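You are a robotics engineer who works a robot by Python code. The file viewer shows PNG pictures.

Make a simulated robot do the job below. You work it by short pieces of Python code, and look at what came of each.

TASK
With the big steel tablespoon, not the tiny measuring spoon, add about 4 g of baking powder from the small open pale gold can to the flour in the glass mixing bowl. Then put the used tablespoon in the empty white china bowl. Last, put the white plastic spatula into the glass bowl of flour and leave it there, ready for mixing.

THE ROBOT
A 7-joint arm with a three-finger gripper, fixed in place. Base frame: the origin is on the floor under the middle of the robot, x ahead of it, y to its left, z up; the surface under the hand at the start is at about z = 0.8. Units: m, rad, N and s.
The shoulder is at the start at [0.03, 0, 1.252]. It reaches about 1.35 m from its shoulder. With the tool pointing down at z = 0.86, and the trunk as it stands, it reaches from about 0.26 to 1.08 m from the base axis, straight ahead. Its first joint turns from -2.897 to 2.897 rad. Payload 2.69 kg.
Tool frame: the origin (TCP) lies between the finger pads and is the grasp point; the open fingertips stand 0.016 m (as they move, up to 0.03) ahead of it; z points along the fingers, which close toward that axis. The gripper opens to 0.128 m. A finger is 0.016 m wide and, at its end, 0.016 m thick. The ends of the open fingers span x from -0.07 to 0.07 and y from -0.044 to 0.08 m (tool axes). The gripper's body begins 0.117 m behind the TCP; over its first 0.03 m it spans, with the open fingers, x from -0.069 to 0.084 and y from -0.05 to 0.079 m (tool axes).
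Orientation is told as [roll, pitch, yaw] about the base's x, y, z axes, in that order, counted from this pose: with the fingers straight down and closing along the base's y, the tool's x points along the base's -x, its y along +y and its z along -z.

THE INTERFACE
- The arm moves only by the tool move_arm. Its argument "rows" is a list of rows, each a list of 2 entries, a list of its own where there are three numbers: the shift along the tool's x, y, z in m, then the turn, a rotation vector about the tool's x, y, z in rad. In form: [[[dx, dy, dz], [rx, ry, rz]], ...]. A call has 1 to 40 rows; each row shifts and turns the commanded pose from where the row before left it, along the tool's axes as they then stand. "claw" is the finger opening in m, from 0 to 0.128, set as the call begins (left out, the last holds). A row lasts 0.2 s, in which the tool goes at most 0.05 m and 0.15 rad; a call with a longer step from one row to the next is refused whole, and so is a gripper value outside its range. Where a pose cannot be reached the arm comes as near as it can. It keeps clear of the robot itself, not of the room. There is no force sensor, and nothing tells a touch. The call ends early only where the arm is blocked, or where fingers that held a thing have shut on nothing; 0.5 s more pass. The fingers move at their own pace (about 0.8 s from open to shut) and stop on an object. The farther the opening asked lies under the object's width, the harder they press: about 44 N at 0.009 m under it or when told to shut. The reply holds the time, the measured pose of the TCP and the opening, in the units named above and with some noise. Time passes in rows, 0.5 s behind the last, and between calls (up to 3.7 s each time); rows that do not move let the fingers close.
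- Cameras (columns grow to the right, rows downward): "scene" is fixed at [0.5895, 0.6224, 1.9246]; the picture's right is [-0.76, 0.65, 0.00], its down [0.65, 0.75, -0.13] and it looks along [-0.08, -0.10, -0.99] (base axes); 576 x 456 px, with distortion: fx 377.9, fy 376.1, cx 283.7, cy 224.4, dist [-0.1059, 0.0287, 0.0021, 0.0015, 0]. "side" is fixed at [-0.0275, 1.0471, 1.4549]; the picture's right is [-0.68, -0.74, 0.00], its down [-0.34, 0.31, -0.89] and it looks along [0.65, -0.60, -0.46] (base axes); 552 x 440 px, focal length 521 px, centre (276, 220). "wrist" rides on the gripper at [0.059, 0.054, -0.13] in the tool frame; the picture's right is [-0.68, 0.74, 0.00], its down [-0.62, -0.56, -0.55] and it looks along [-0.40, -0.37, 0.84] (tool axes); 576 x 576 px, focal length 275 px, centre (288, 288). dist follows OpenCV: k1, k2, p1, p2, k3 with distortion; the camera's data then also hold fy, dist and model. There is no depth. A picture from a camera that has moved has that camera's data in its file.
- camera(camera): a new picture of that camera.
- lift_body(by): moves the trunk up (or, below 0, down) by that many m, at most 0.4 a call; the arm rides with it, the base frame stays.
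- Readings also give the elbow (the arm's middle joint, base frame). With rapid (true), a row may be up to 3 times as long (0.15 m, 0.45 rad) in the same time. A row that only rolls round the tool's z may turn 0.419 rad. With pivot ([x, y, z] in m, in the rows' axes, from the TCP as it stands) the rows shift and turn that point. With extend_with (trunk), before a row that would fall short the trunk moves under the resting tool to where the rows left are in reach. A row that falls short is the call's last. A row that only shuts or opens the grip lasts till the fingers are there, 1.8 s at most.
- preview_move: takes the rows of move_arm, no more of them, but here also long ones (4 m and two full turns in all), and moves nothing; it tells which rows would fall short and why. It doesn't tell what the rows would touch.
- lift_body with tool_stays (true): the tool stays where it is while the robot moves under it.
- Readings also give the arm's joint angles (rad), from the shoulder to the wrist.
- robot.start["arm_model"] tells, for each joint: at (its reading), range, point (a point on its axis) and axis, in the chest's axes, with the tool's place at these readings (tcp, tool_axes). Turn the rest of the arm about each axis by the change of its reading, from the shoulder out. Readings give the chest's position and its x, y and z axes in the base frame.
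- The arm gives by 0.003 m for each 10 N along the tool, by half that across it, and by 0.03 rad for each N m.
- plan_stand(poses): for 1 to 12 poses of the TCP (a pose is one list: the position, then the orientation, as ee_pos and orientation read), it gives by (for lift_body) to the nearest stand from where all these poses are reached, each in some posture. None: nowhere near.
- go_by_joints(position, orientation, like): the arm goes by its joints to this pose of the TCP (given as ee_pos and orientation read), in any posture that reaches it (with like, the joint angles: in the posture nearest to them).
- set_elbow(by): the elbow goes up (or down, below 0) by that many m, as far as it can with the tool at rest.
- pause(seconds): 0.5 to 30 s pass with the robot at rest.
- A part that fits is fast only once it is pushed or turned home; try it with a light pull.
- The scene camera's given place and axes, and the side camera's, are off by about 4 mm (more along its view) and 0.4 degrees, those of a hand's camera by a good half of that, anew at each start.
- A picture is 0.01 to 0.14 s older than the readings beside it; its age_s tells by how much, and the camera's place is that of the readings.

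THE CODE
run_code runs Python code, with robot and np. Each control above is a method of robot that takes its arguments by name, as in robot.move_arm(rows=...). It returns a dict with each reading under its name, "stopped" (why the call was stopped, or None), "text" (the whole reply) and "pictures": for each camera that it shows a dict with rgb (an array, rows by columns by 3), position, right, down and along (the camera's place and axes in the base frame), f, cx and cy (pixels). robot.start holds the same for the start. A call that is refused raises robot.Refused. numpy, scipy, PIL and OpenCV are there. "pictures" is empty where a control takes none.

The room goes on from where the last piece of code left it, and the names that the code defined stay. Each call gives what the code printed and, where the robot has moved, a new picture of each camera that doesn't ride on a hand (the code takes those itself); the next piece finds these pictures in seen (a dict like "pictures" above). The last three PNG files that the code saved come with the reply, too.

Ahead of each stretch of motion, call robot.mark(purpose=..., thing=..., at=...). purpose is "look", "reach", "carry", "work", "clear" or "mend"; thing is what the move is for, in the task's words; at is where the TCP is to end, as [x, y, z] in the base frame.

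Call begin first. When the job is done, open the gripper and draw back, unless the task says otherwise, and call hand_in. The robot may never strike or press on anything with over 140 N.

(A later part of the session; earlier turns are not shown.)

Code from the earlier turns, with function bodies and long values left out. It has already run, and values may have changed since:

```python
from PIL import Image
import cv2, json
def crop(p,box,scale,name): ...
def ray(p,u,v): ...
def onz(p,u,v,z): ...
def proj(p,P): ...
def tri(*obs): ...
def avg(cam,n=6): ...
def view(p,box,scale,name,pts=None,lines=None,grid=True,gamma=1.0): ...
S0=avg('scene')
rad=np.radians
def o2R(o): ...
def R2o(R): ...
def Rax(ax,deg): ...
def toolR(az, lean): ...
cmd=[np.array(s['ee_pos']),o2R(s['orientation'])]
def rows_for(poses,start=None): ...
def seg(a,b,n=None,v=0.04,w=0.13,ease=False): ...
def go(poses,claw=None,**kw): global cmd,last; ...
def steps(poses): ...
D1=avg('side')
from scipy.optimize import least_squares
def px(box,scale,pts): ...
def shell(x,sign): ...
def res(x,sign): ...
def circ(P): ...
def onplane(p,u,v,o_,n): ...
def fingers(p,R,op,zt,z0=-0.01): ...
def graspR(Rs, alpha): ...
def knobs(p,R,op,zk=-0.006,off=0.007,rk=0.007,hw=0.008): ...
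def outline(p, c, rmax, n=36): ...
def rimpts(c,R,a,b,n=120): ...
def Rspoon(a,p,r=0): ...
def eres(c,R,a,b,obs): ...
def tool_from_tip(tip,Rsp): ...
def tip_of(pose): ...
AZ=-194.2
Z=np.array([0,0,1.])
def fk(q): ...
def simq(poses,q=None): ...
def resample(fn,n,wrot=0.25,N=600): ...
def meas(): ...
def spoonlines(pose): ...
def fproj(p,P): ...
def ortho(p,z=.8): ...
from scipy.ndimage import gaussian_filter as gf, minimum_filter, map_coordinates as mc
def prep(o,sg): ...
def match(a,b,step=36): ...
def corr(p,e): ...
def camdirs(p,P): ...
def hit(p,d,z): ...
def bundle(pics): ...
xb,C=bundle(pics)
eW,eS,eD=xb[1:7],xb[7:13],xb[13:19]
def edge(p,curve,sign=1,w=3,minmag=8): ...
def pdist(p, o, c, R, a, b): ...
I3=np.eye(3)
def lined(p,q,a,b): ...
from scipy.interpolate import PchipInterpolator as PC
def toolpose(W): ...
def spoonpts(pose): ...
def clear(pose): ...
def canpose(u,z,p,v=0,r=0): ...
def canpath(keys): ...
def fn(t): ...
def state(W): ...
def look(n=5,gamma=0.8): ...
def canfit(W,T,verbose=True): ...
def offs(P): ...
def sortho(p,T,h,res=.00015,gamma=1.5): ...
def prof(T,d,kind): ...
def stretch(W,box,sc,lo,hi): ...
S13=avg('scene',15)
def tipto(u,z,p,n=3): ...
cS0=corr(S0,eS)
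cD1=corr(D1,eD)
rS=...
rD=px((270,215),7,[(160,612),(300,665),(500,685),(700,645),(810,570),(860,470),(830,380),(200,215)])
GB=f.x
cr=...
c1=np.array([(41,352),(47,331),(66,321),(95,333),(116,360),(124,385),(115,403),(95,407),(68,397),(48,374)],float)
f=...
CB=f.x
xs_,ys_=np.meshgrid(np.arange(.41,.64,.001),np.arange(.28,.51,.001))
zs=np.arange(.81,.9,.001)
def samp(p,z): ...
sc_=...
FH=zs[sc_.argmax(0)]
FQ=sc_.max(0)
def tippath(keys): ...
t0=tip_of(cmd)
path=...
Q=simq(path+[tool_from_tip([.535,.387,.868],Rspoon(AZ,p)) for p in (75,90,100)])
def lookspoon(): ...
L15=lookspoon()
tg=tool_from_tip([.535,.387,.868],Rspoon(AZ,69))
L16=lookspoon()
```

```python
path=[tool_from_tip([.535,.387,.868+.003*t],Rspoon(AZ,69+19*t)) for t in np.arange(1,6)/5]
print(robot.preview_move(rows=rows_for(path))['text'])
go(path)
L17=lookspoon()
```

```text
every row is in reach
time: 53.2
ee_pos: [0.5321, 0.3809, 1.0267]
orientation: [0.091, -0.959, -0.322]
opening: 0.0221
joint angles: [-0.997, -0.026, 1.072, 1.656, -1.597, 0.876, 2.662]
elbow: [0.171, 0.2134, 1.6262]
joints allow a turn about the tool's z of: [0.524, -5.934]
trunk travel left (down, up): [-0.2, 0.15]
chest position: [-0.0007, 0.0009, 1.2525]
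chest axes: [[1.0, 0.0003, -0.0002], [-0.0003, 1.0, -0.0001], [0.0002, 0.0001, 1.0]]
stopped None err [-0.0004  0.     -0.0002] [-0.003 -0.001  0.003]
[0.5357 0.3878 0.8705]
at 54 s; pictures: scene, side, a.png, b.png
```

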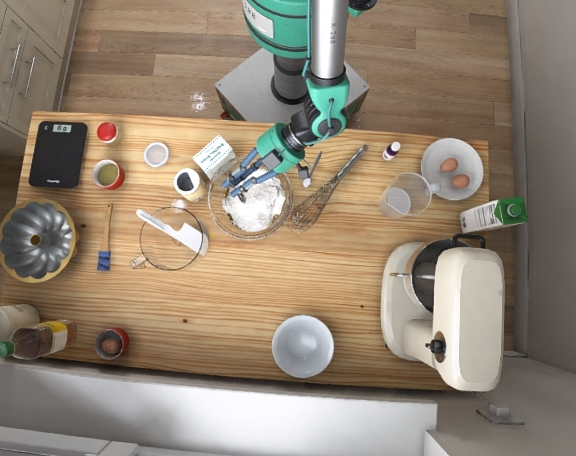

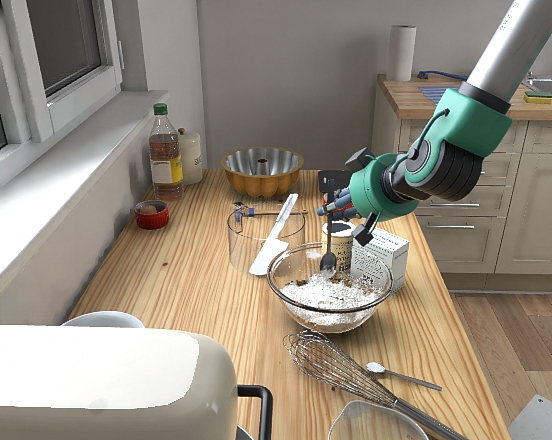

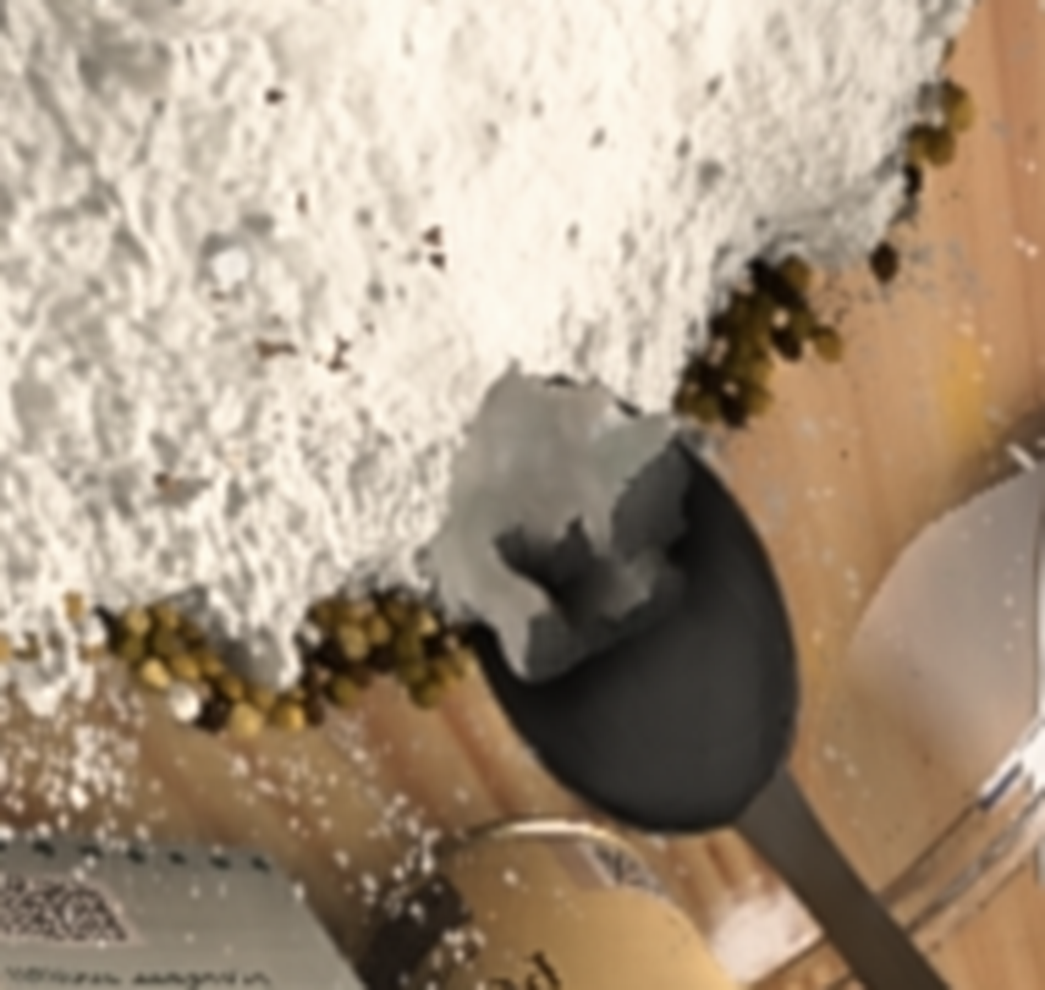

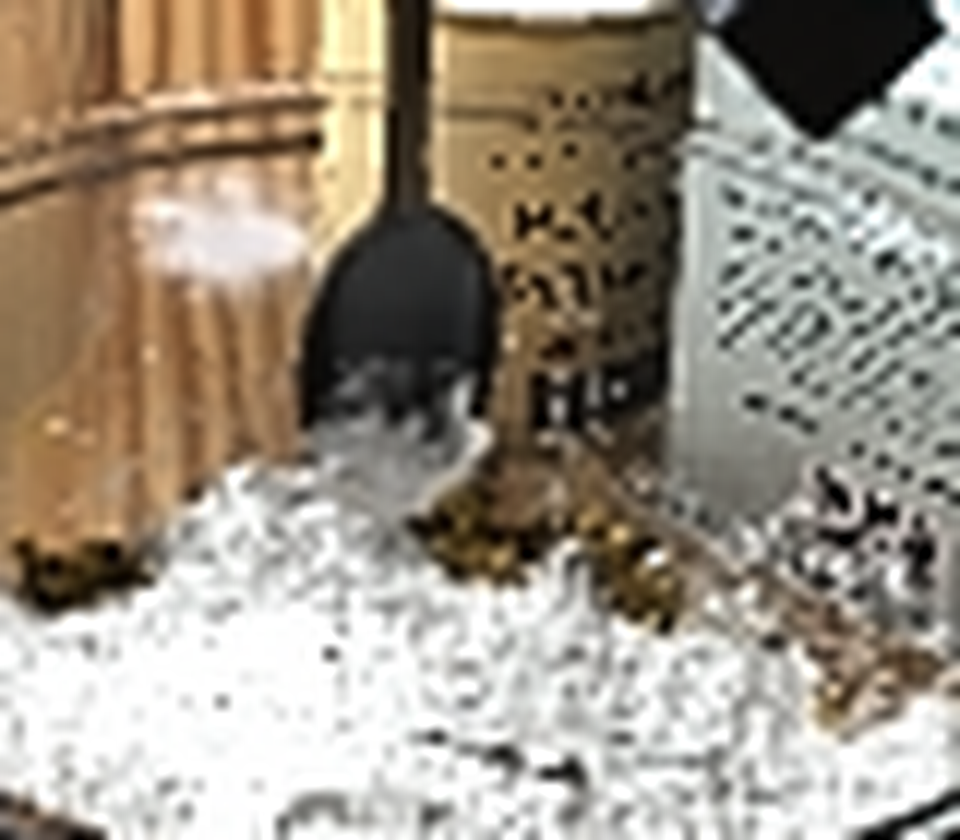

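```python
def pair(ps,box,sc,name,gamma=1):
    ims=[]
    for p in ps: view(p,box,sc,'t1.png',gamma=gamma);ims.append(np.array(Image.open('t1.png')))
    import os;os.remove('t1.png');Image.fromarray(np.hstack(ims)).save(name)
pair([L16[1],L17[1]],(255,215,415,345),6,'a.png',1.5)
pair([S13,L17[2]],(195,145,305,250),8,'b.png',1.5)
view(L17[0],(0,0,330,300),3.3,'c.png',gamma=1.2,grid=False);print(L17[0]['position'])
```

```text
[0.4097 0.4671 1.0557]
at 54 s; pictures: a.png, b.png, c.png
```

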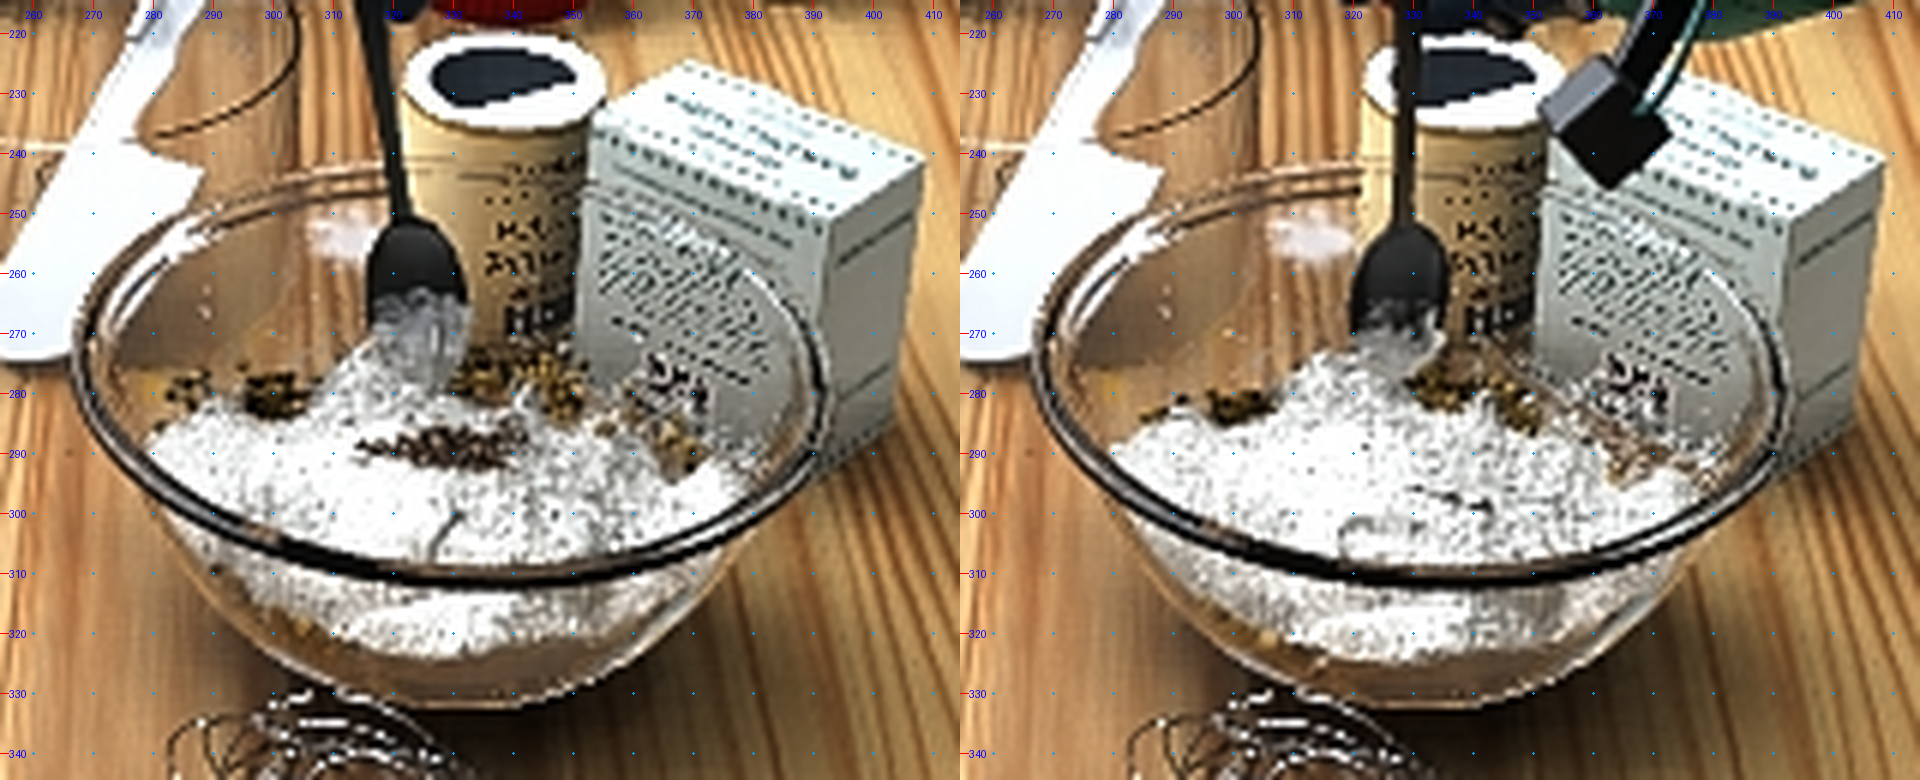

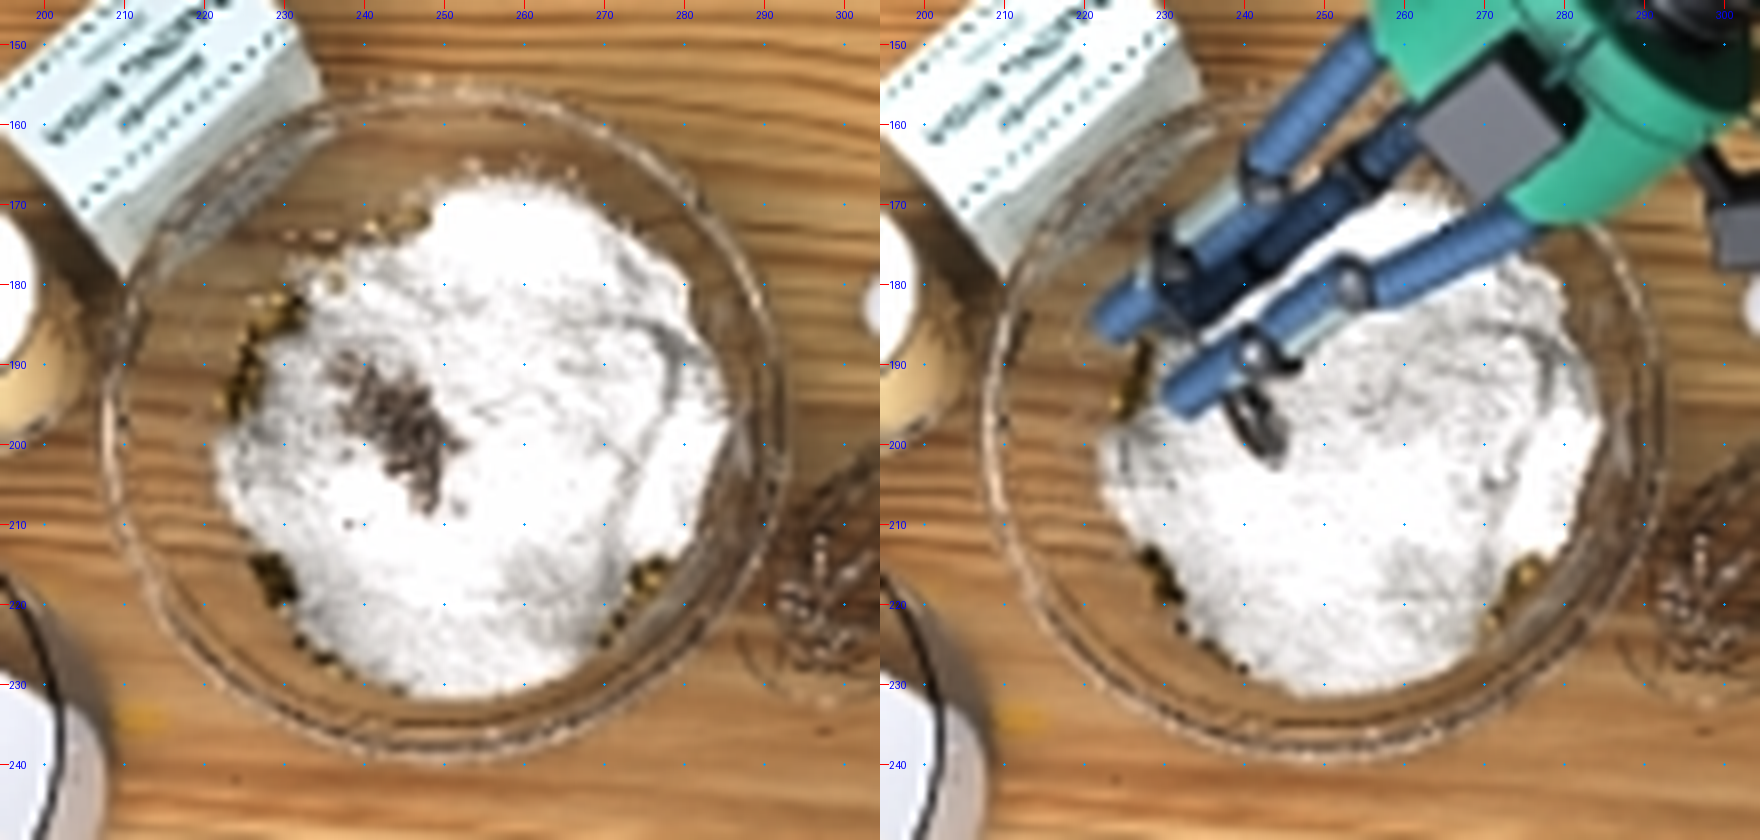

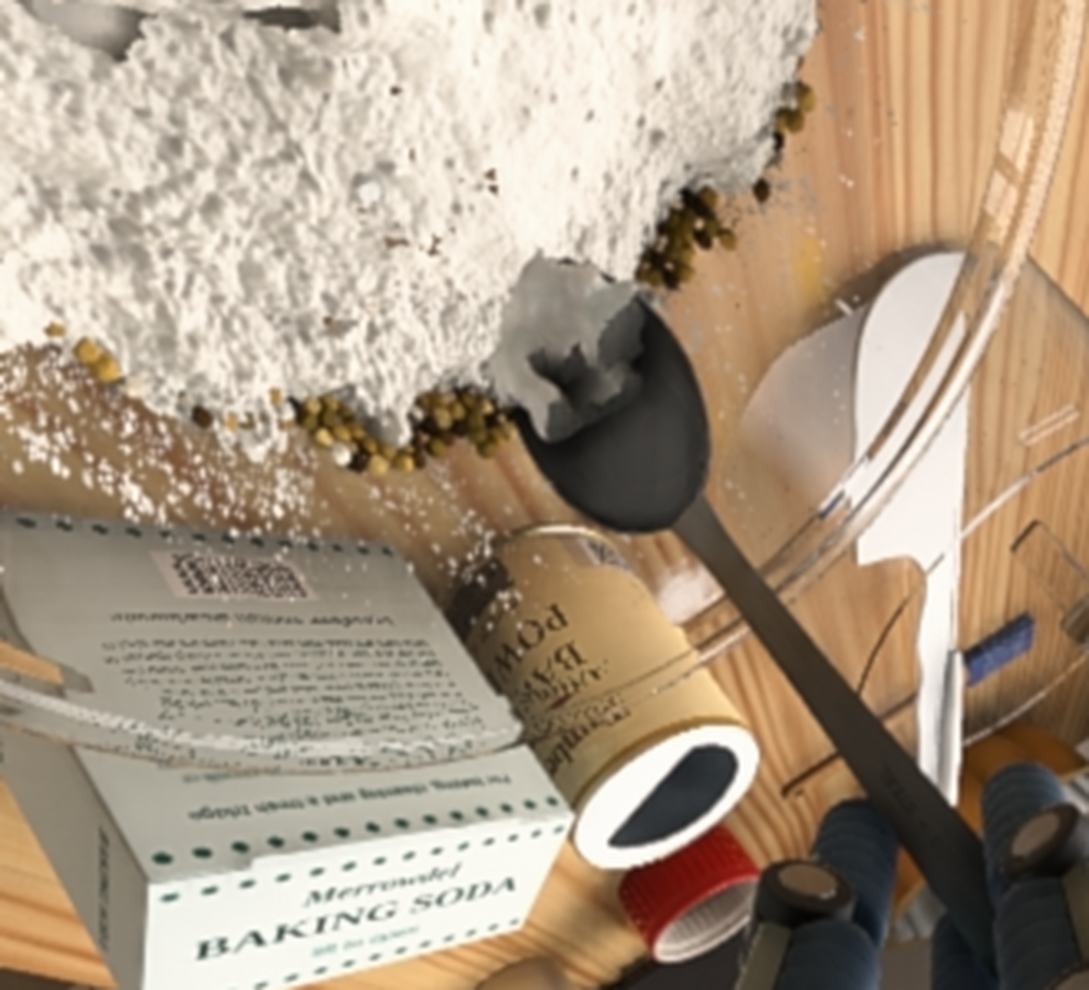

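```python
path=[tool_from_tip([.535,.387,.871+.004*t],Rspoon(AZ+6*t,88+22*t)) for t in np.arange(1,5)/4]
print(simq(path).round(2),steps(path));pv=robot.preview_move(rows=rows_for(path))['text'];print(pv)
assert 'every row' in pv
robot.mark(purpose='work',thing='baking powder into the glass mixing bowl',at=path[-1][0].tolist())
go(path)
L18=lookspoon()
```

```text
[[-1.04 -0.03  1.12  1.65 -1.66  0.97  2.74]
 [-1.09 -0.02  1.17  1.64 -1.71  1.07  2.82]
 [-1.14 -0.01  1.21  1.63 -1.76  1.17  2.88]
 [-1.17  0.02  1.26  1.61 -1.79  1.28  2.94]] (4, np.float64(0.014771432366146394), np.float64(0.09949643085497066))
every row is in reach
time: 55.3
ee_pos: [0.4776, 0.3889, 1.0187]
orientation: [0.228, -1.335, -0.346]
opening: 0.0221
joint angles: [-1.173, 0.031, 1.246, 1.613, -1.791, 1.279, 2.946]
elbow: [0.1419, 0.2652, 1.5641]
joints allow a turn about the tool's z of: [0.175, -6.109]
trunk travel left (down, up): [-0.2, 0.15]
chest position: [-0.0008, 0.0009, 1.2524]
chest axes: [[1.0, 0.0003, -0.0001], [-0.0003, 1.0, -0.0001], [0.0001, 0.0001, 1.0]]
stopped None err [ 0.0022 -0.0001 -0.0005] [0.001 0.002 0.001]
[0.5372 0.3894 0.8741]
at 56 s; pictures: scene, side, a.png, b.png
```

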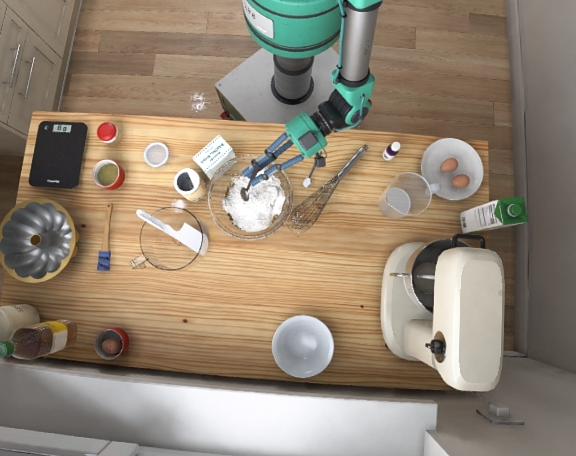

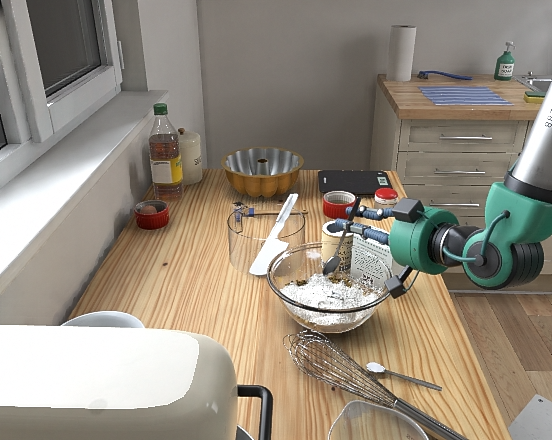

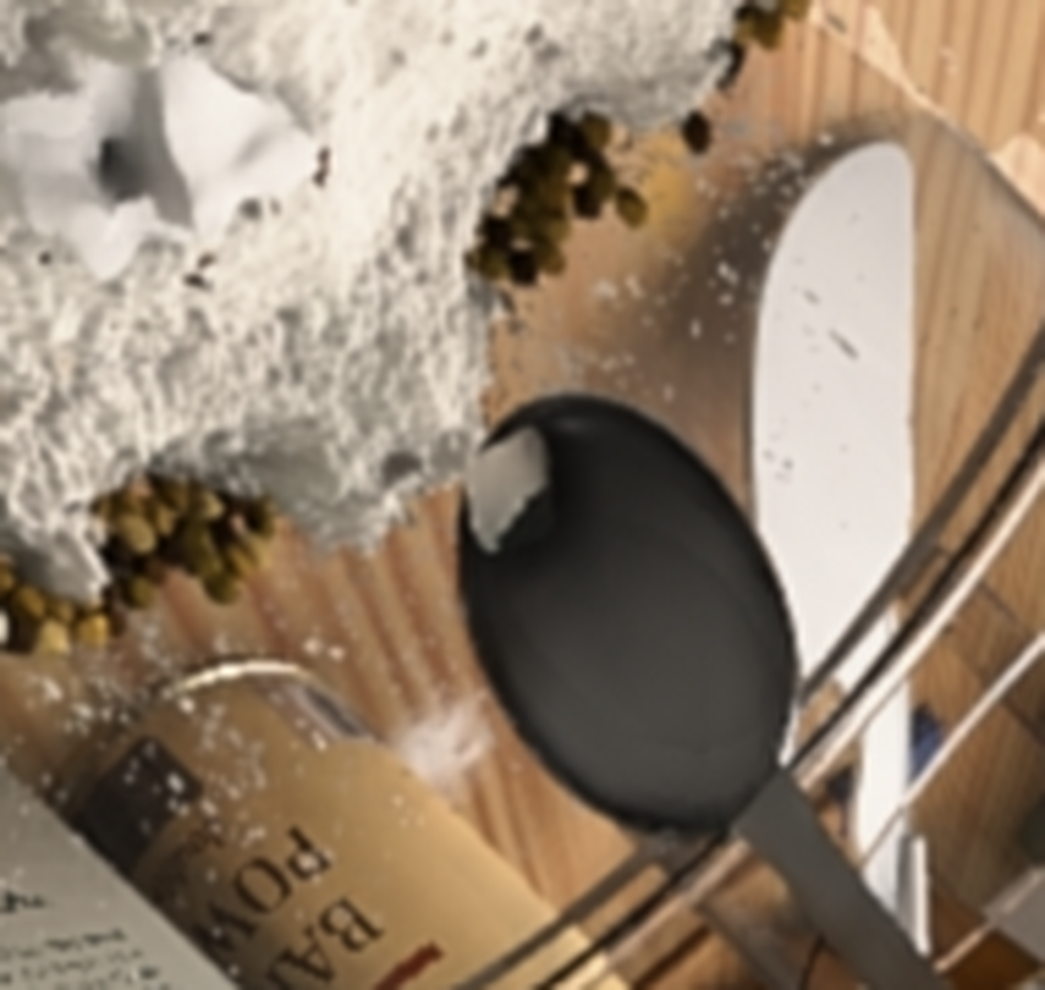

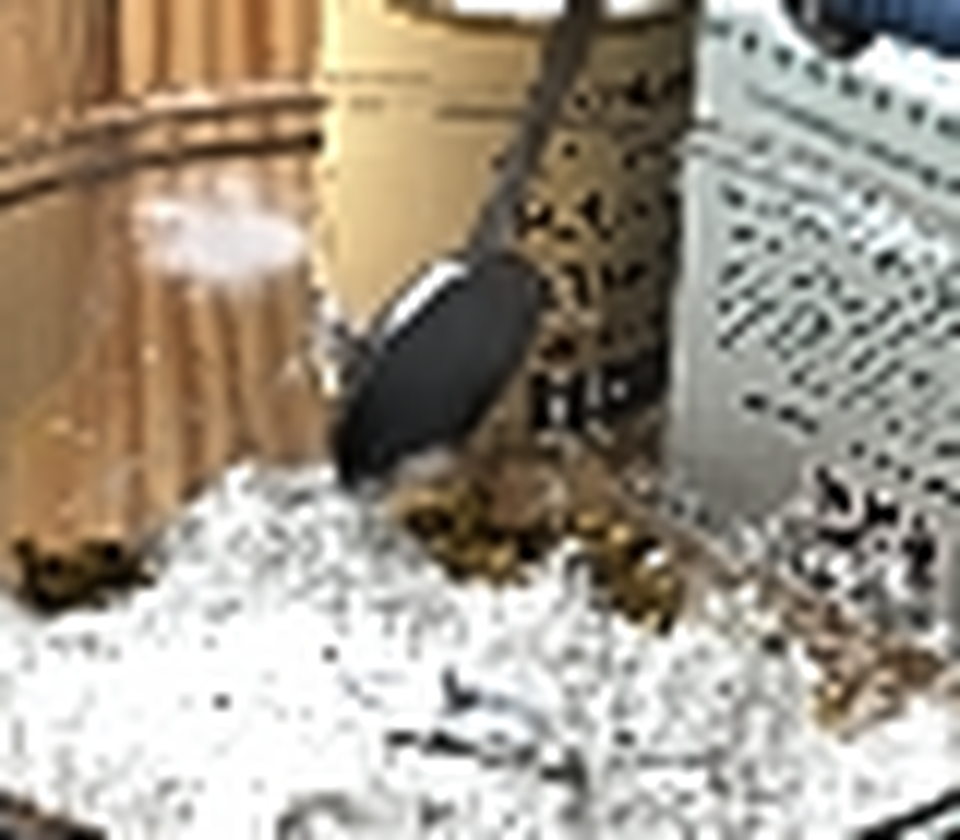

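```python
view(L18[0],(20,0,170,110),7,'a.png',gamma=2)
def wortho(p,c,z,half=.04,res=.00015,gamma=2):
    xs_,ys_=np.meshgrid(np.arange(-half,half,res)+c[0],-np.arange(-half,half,res)+c[1])
    uv=fproj(p,np.c_[xs_.ravel(),ys_.ravel(),z+0*xs_.ravel()]).astype(np.float32).reshape(*xs_.shape,2)
    im=np.clip(cv2.remap(np.asarray(p['rgb'],np.float32),uv[...,0],uv[...,1],cv2.INTER_CUBIC),0,255);im=(255*(im/255)**gamma).astype(np.uint8)
    for a_ in np.arange(0,2*half,.01):
        for b_ in np.arange(0,2*half,.01): cv2.circle(im,(int(a_/res),int(b_/res)),1,(0,120,255),-1)
    return im
Image.fromarray(np.hstack([wortho(p,(.52,.39),.843) for p in (corr(L18[0],eW),corr(L18[2],eS),corr(L17[0],eW))])).save('b.png')
# wall and sill near the china bowl
print('sill edge',tri((cS0,437,403),(cD1,0,293)),[ (z,onz(cS0,300,391,z).round(3),onz(cD1,100,165,z).round(3)) for z in (.95,1.0,1.05,1.1)])
view(cS0,(240,230,520,440),4,'c.png')
```

```text
sill edge (array([0.5129, 0.9894, 1.1487]), [0.0391, 0.0391]) [(0.95, array([0.752, 0.878, 0.95 ]), array([1.218, 0.524, 0.95 ])), (1.0, array([0.743, 0.865, 1.   ]), array([1.094, 0.576, 1.   ])), (1.05, array([0.735, 0.852, 1.05 ]), array([0.971, 0.628, 1.05 ])), (1.1, array([0.727, 0.839, 1.1  ]), array([0.847, 0.68 , 1.1  ]))]
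at 56 s; pictures: a.png, b.png, c.png
```

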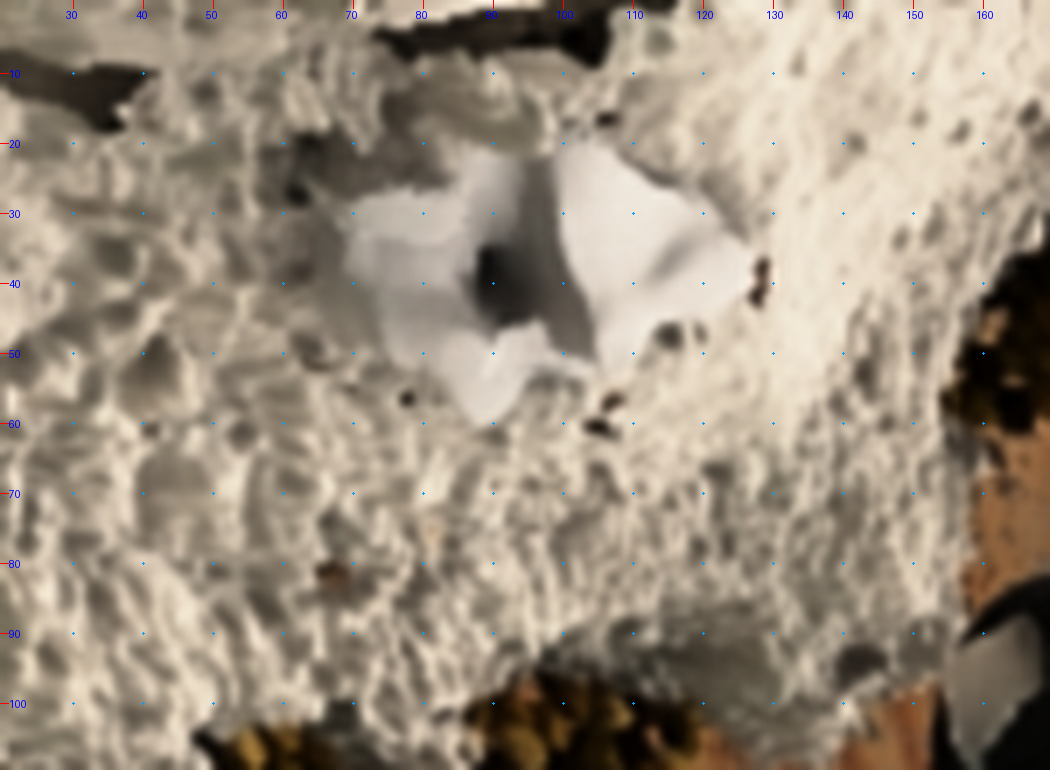

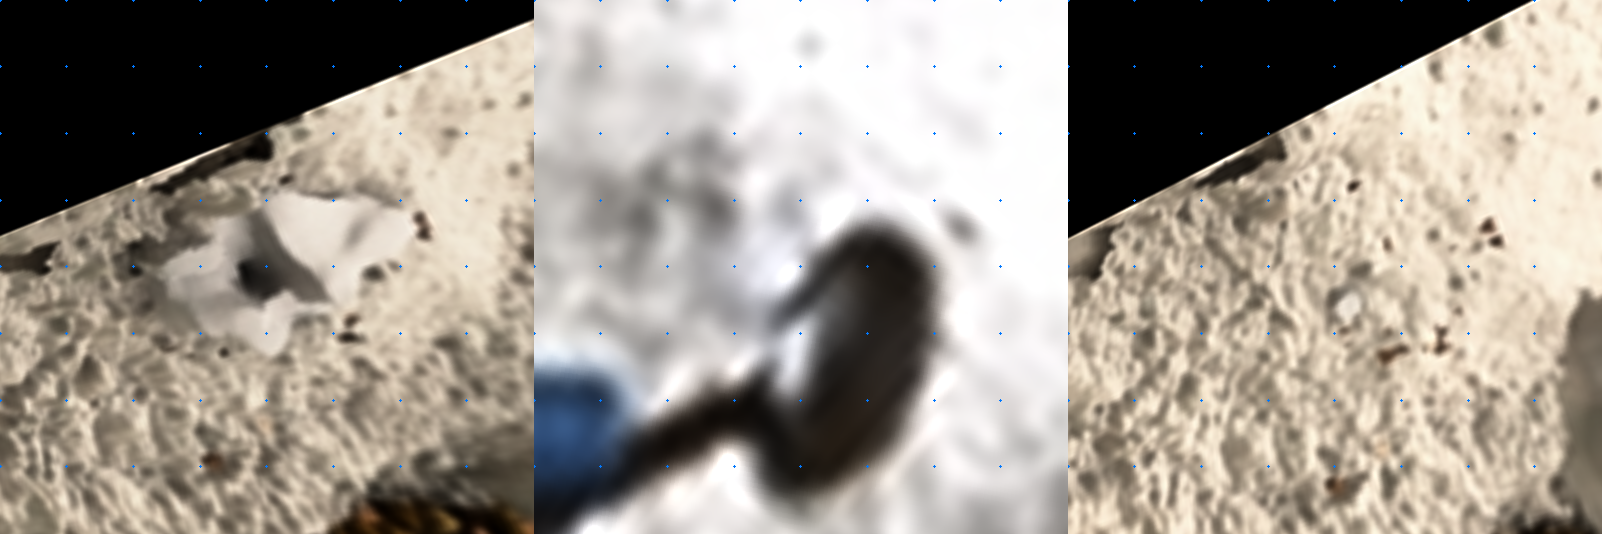

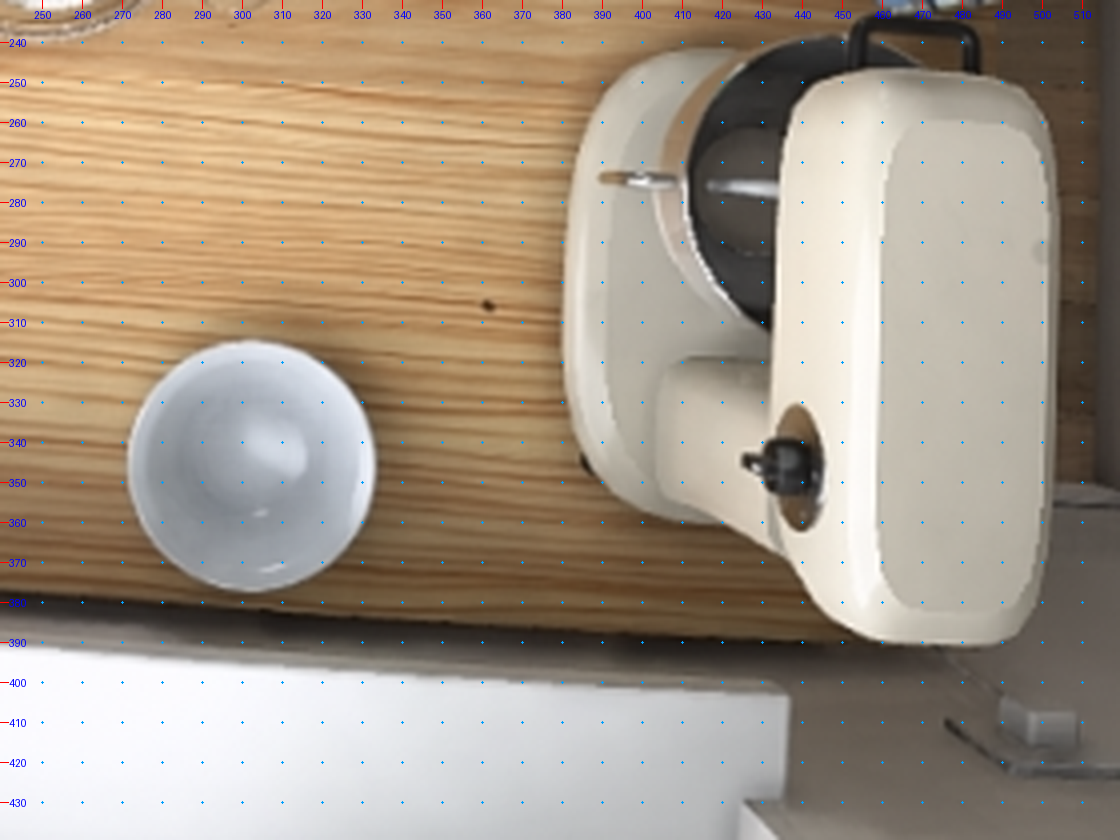

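```python
AZ2=-285;U2=np.array([np.cos(rad(AZ2)),np.sin(rad(AZ2)),0]);CBc=np.r_[CB[:2],0]
t0=tip_of(cmd);te=CBc+U2*.032+Z*.875
path=tippath([(0,*t0,AZ+6,110),(4,.539,.396,.908,AZ+3,84),(5,.548,.445,.94,AZ-2,52),(5,.575,.555,.95,-219,33),(5,.635,.715,.94,-256,29),(4,.68,.82,.908,-281,29),(3,*te,AZ2,29)])
Q=simq(path)
def handpts(pose):
    th=np.linspace(0,2*np.pi,24);P=np.concatenate([np.c_[.085*np.cos(th),.085*np.sin(th),z+0*th] for z in (-.12,-.2,-.3)]+[[[.085,.08,-.13],[.09,.085,-.17]]])
    return P@pose[1].T+pose[0]
for q,j in zip(path,Q): print(q[0].round(3),tip_of(q).round(3),clear(q)[[2,3]],handpts(q)[:,:2].sum(1).max().round(3),j.round(2))
print(steps(path));print(robot.preview_move(rows=rows_for(path))['text'])
```

```text
[0.493 0.388 1.034] [0.536 0.388 0.884] [0.8839 1.0014] 0.879 [-1.12 -0.03  1.19  1.66 -1.77  1.15  2.87]
[0.511 0.387 1.046] [0.537 0.39  0.892] [0.8924 1.012 ] 0.906 [-1.07 -0.06  1.12  1.69 -1.73  1.01  2.77]
[0.529 0.388 1.056] [0.538 0.393 0.9  ] [0.9005 1.0206] 0.935 [-1.01 -0.07  1.05  1.71 -1.66  0.88  2.66]
[0.548 0.388 1.064] [0.539 0.396 0.908] [0.908  1.0271] 0.965 [-0.95 -0.06  0.97  1.71 -1.56  0.77  2.53]
[0.566 0.389 1.069] [0.54  0.401 0.915] [0.9155 1.032 ] 0.996 [-0.89 -0.02  0.88  1.72 -1.42  0.66  2.36]
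[0.586 0.393 1.072] [0.542 0.409 0.923] [0.923  1.0352] 1.031 [-0.83  0.05  0.75  1.72 -1.22  0.57  2.14]
[0.604 0.398 1.072] [0.543 0.42  0.93 ] [0.9298 1.0363] 1.067 [-0.77  0.15  0.62  1.73 -0.97  0.53  1.88]
[0.62  0.405 1.07 ] [0.546 0.432 0.936] [0.9354 1.0354] 1.102 [-0.73  0.24  0.51  1.71 -0.71  0.52  1.63]
[0.633 0.413 1.067] [0.548 0.445 0.94 ] [0.9394 1.0328] 1.134 [-0.7   0.31  0.44  1.68 -0.5   0.56  1.43]
[0.645 0.422 1.062] [0.551 0.461 0.943] [0.9422 1.0291] 1.163 [-0.67  0.37  0.4   1.63 -0.34  0.61  1.31]
[0.655 0.432 1.056] [0.556 0.481 0.946] [0.9448 1.0247] 1.192 [-0.65  0.42  0.37  1.57 -0.21  0.67  1.25]
[0.663 0.443 1.05 ] [0.561 0.504 0.948] [0.9467 1.0201] 1.216 [-0.64  0.47  0.35  1.52 -0.11  0.73  1.24]
[0.668 0.456 1.044] [0.568 0.529 0.949] [0.9479 1.0159] 1.237 [-0.63  0.51  0.34  1.48 -0.03  0.77  1.28]
[0.67 0.47 1.04] [0.575 0.555 0.95 ] [0.9483 1.0127] 1.255 [-0.63  0.54  0.33  1.45  0.01  0.8   1.35]
[0.67  0.487 1.037] [0.584 0.584 0.949] [0.9477 1.0089] 1.277 [-0.64  0.57  0.32  1.42  0.04  0.81  1.45]
[0.67  0.508 1.033] [0.596 0.616 0.948] [0.9462 1.0046] 1.311 [-0.66  0.59  0.32  1.39  0.06  0.82  1.59]
[0.668 0.532 1.029] [0.609 0.651 0.946] [0.944  1.0001] 1.343 [-0.68  0.62  0.31  1.36  0.07  0.82  1.74]
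[0.665 0.558 1.025] [0.623 0.684 0.943] [0.9412 0.9958] 1.374 [-0.7   0.64  0.3   1.33  0.07  0.82  1.9 ]
[0.661 0.584 1.021] [0.635 0.715 0.94 ] [0.938  0.9921] 1.401 [-0.73  0.67  0.29  1.3   0.07  0.82  2.06]
[0.657 0.612 1.016] [0.648 0.745 0.935] [0.9329 0.9871] 1.427 [-0.76  0.7   0.28  1.26  0.05  0.83  2.23]
[0.653 0.643 1.008] [0.661 0.776 0.927] [0.9251 0.9792] 1.454 [-0.79  0.75  0.26  1.22  0.04  0.84  2.4 ]
[0.65  0.671 0.999] [0.673 0.803 0.918] [0.9157 0.9698] 1.476 [-0.82  0.8   0.25  1.17  0.02  0.86  2.55]
[0.648 0.691 0.989] [0.68  0.82  0.908] [0.906  0.9601] 1.492 [-0.84  0.83  0.24  1.13  0.01  0.87  2.64]
[0.648 0.702 0.979] [0.684 0.831 0.898] [0.8961 0.9502] 1.501 [-0.85  0.86  0.23  1.1   0.01  0.87  2.69]
[0.647 0.712 0.968] [0.687 0.839 0.887] [0.885  0.9391] 1.509 [-0.85  0.89  0.23  1.08  0.01  0.87  2.72]
[0.647 0.715 0.956] [0.688 0.842 0.875] [0.873  0.9271] 1.512 [-0.86  0.91  0.23  1.07  0.01  0.87  2.73]
(26, np.float64(0.0319719125063646), np.float64(0.14003288287709825))
every row is in reach
at 56 s; pictures: scene, side
```

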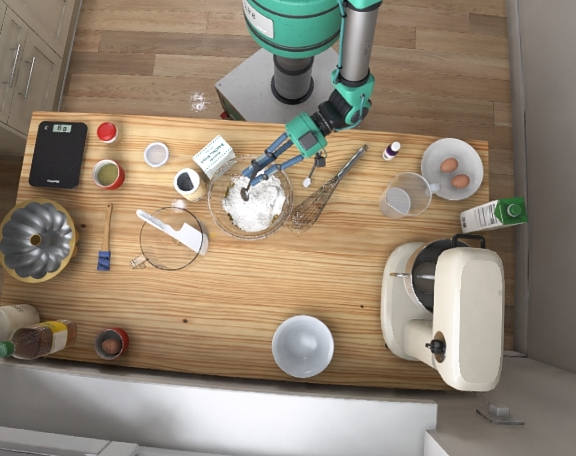

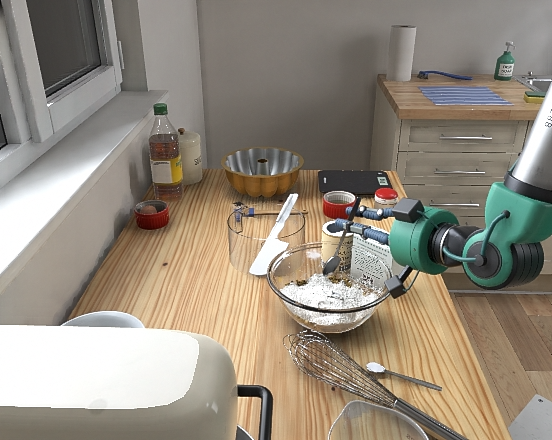

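```python
robot.mark(purpose='carry',thing='used tablespoon',at=(path[-1][0]-Z*.055).tolist())
go(path[:9])
W19=avg('wrist');view(W19,(0,0,400,400),2.7,'a.png',gamma=1.5)
Image.fromarray(wortho(corr(W19,eW),(.52,.39),.845,res=.0001)).save('b.png')
```

```text
time: 58.4
ee_pos: [0.6332, 0.4133, 1.0682]
orientation: [0.049, -0.336, -0.331]
opening: 0.0221
joint angles: [-0.698, 0.291, 0.461, 1.674, -0.511, 0.553, 1.438]
elbow: [0.2602, 0.1924, 1.6896]
joints allow a turn about the tool's z of: [1.571, -4.363]
trunk travel left (down, up): [-0.2, 0.15]
chest position: [-0.0009, 0.0009, 1.2524]
chest axes: [[1.0, 0.0003, 0.0], [-0.0003, 1.0, -0.0001], [0.0, 0.0001, 1.0]]
stopped None err [-0.0003 -0.0001  0.0015] [ 0.001 -0.007  0.002]
at 58 s; pictures: scene, side, a.png, b.png
```

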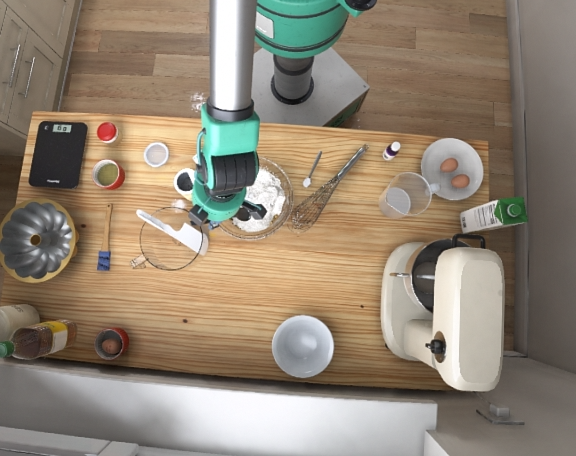

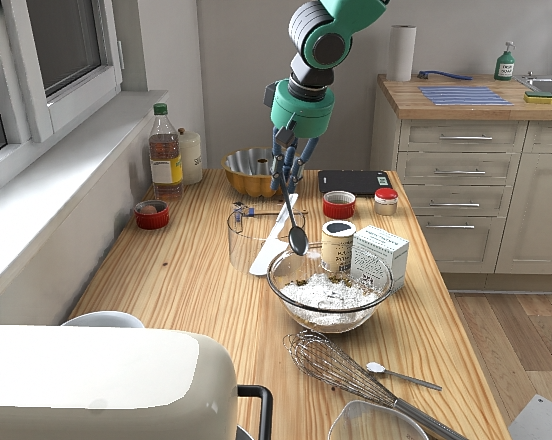

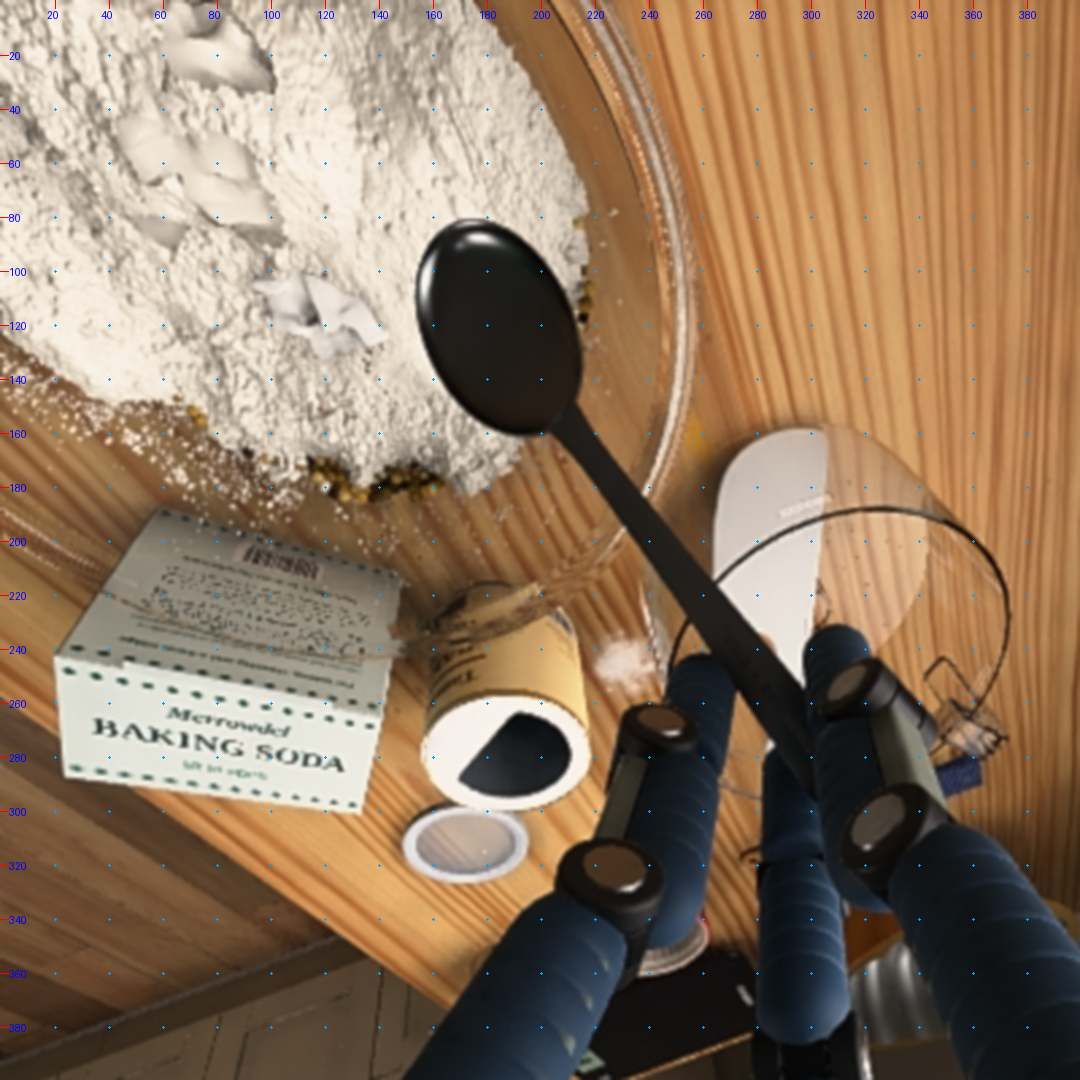

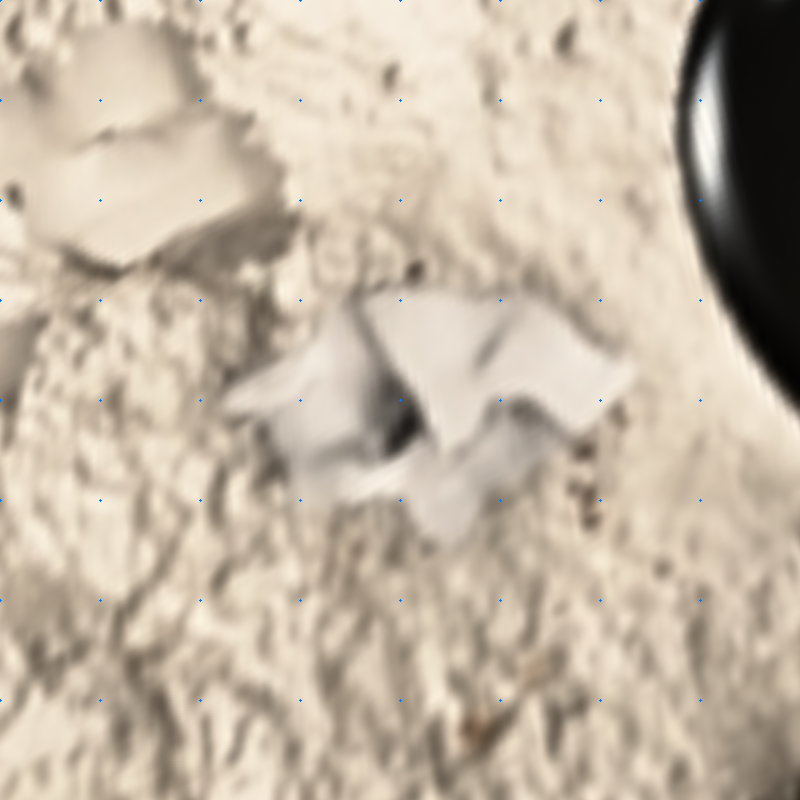

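```python
go(path[9:])
W20=avg('wrist');S20=avg('scene',8);D20=avg('side',8);T20=toolpose(W20)
cw=corr(W20,eW)
view(cw,(0,0,400,400),2.7,'a.png',gamma=1.5,lines=[rimpts(CB[:3],I3,CB[3],CB[3]),rimpts(np.r_[CB[:2],.808],I3,.03,.03)]+spoonlines(T20))
prof_=[(.801,.036),(.81,.043),(.82,.052),(.83,.06),(.84,.066),(.85,.072),(.86,.079)]
L=[rimpts(np.r_[CB[:2],z],I3,r,r) for z,r in prof_]
view(C['W2'],(10,340,110,450),9,'b.png',lines=L,grid=False,gamma=.8)
view(C['W6'],(505,195,576,300),9,'c.png',lines=L,grid=False,gamma=.8)
```

```text
time: 62.3
ee_pos: [0.6465, 0.715, 0.9575]
orientation: [0.029, 0.075, -1.882]
opening: 0.0221
joint angles: [-0.859, 0.888, 0.255, 1.056, 0.003, 0.86, 2.738]
elbow: [0.3434, 0.3664, 1.4979]
joints allow a turn about the tool's z of: [0.175, -5.76]
trunk travel left (down, up): [-0.2, 0.15]
chest position: [-0.0007, 0.0007, 1.2524]
chest axes: [[1.0, 0.0003, -0.0002], [-0.0003, 1.0, 0.0], [0.0002, 0.0, 1.0]]
stopped None err [-0.0006 -0.0004  0.0014] [ 0.003 -0.004 -0.003]
at 62 s; pictures: scene, side, a.png, b.png, c.png
```

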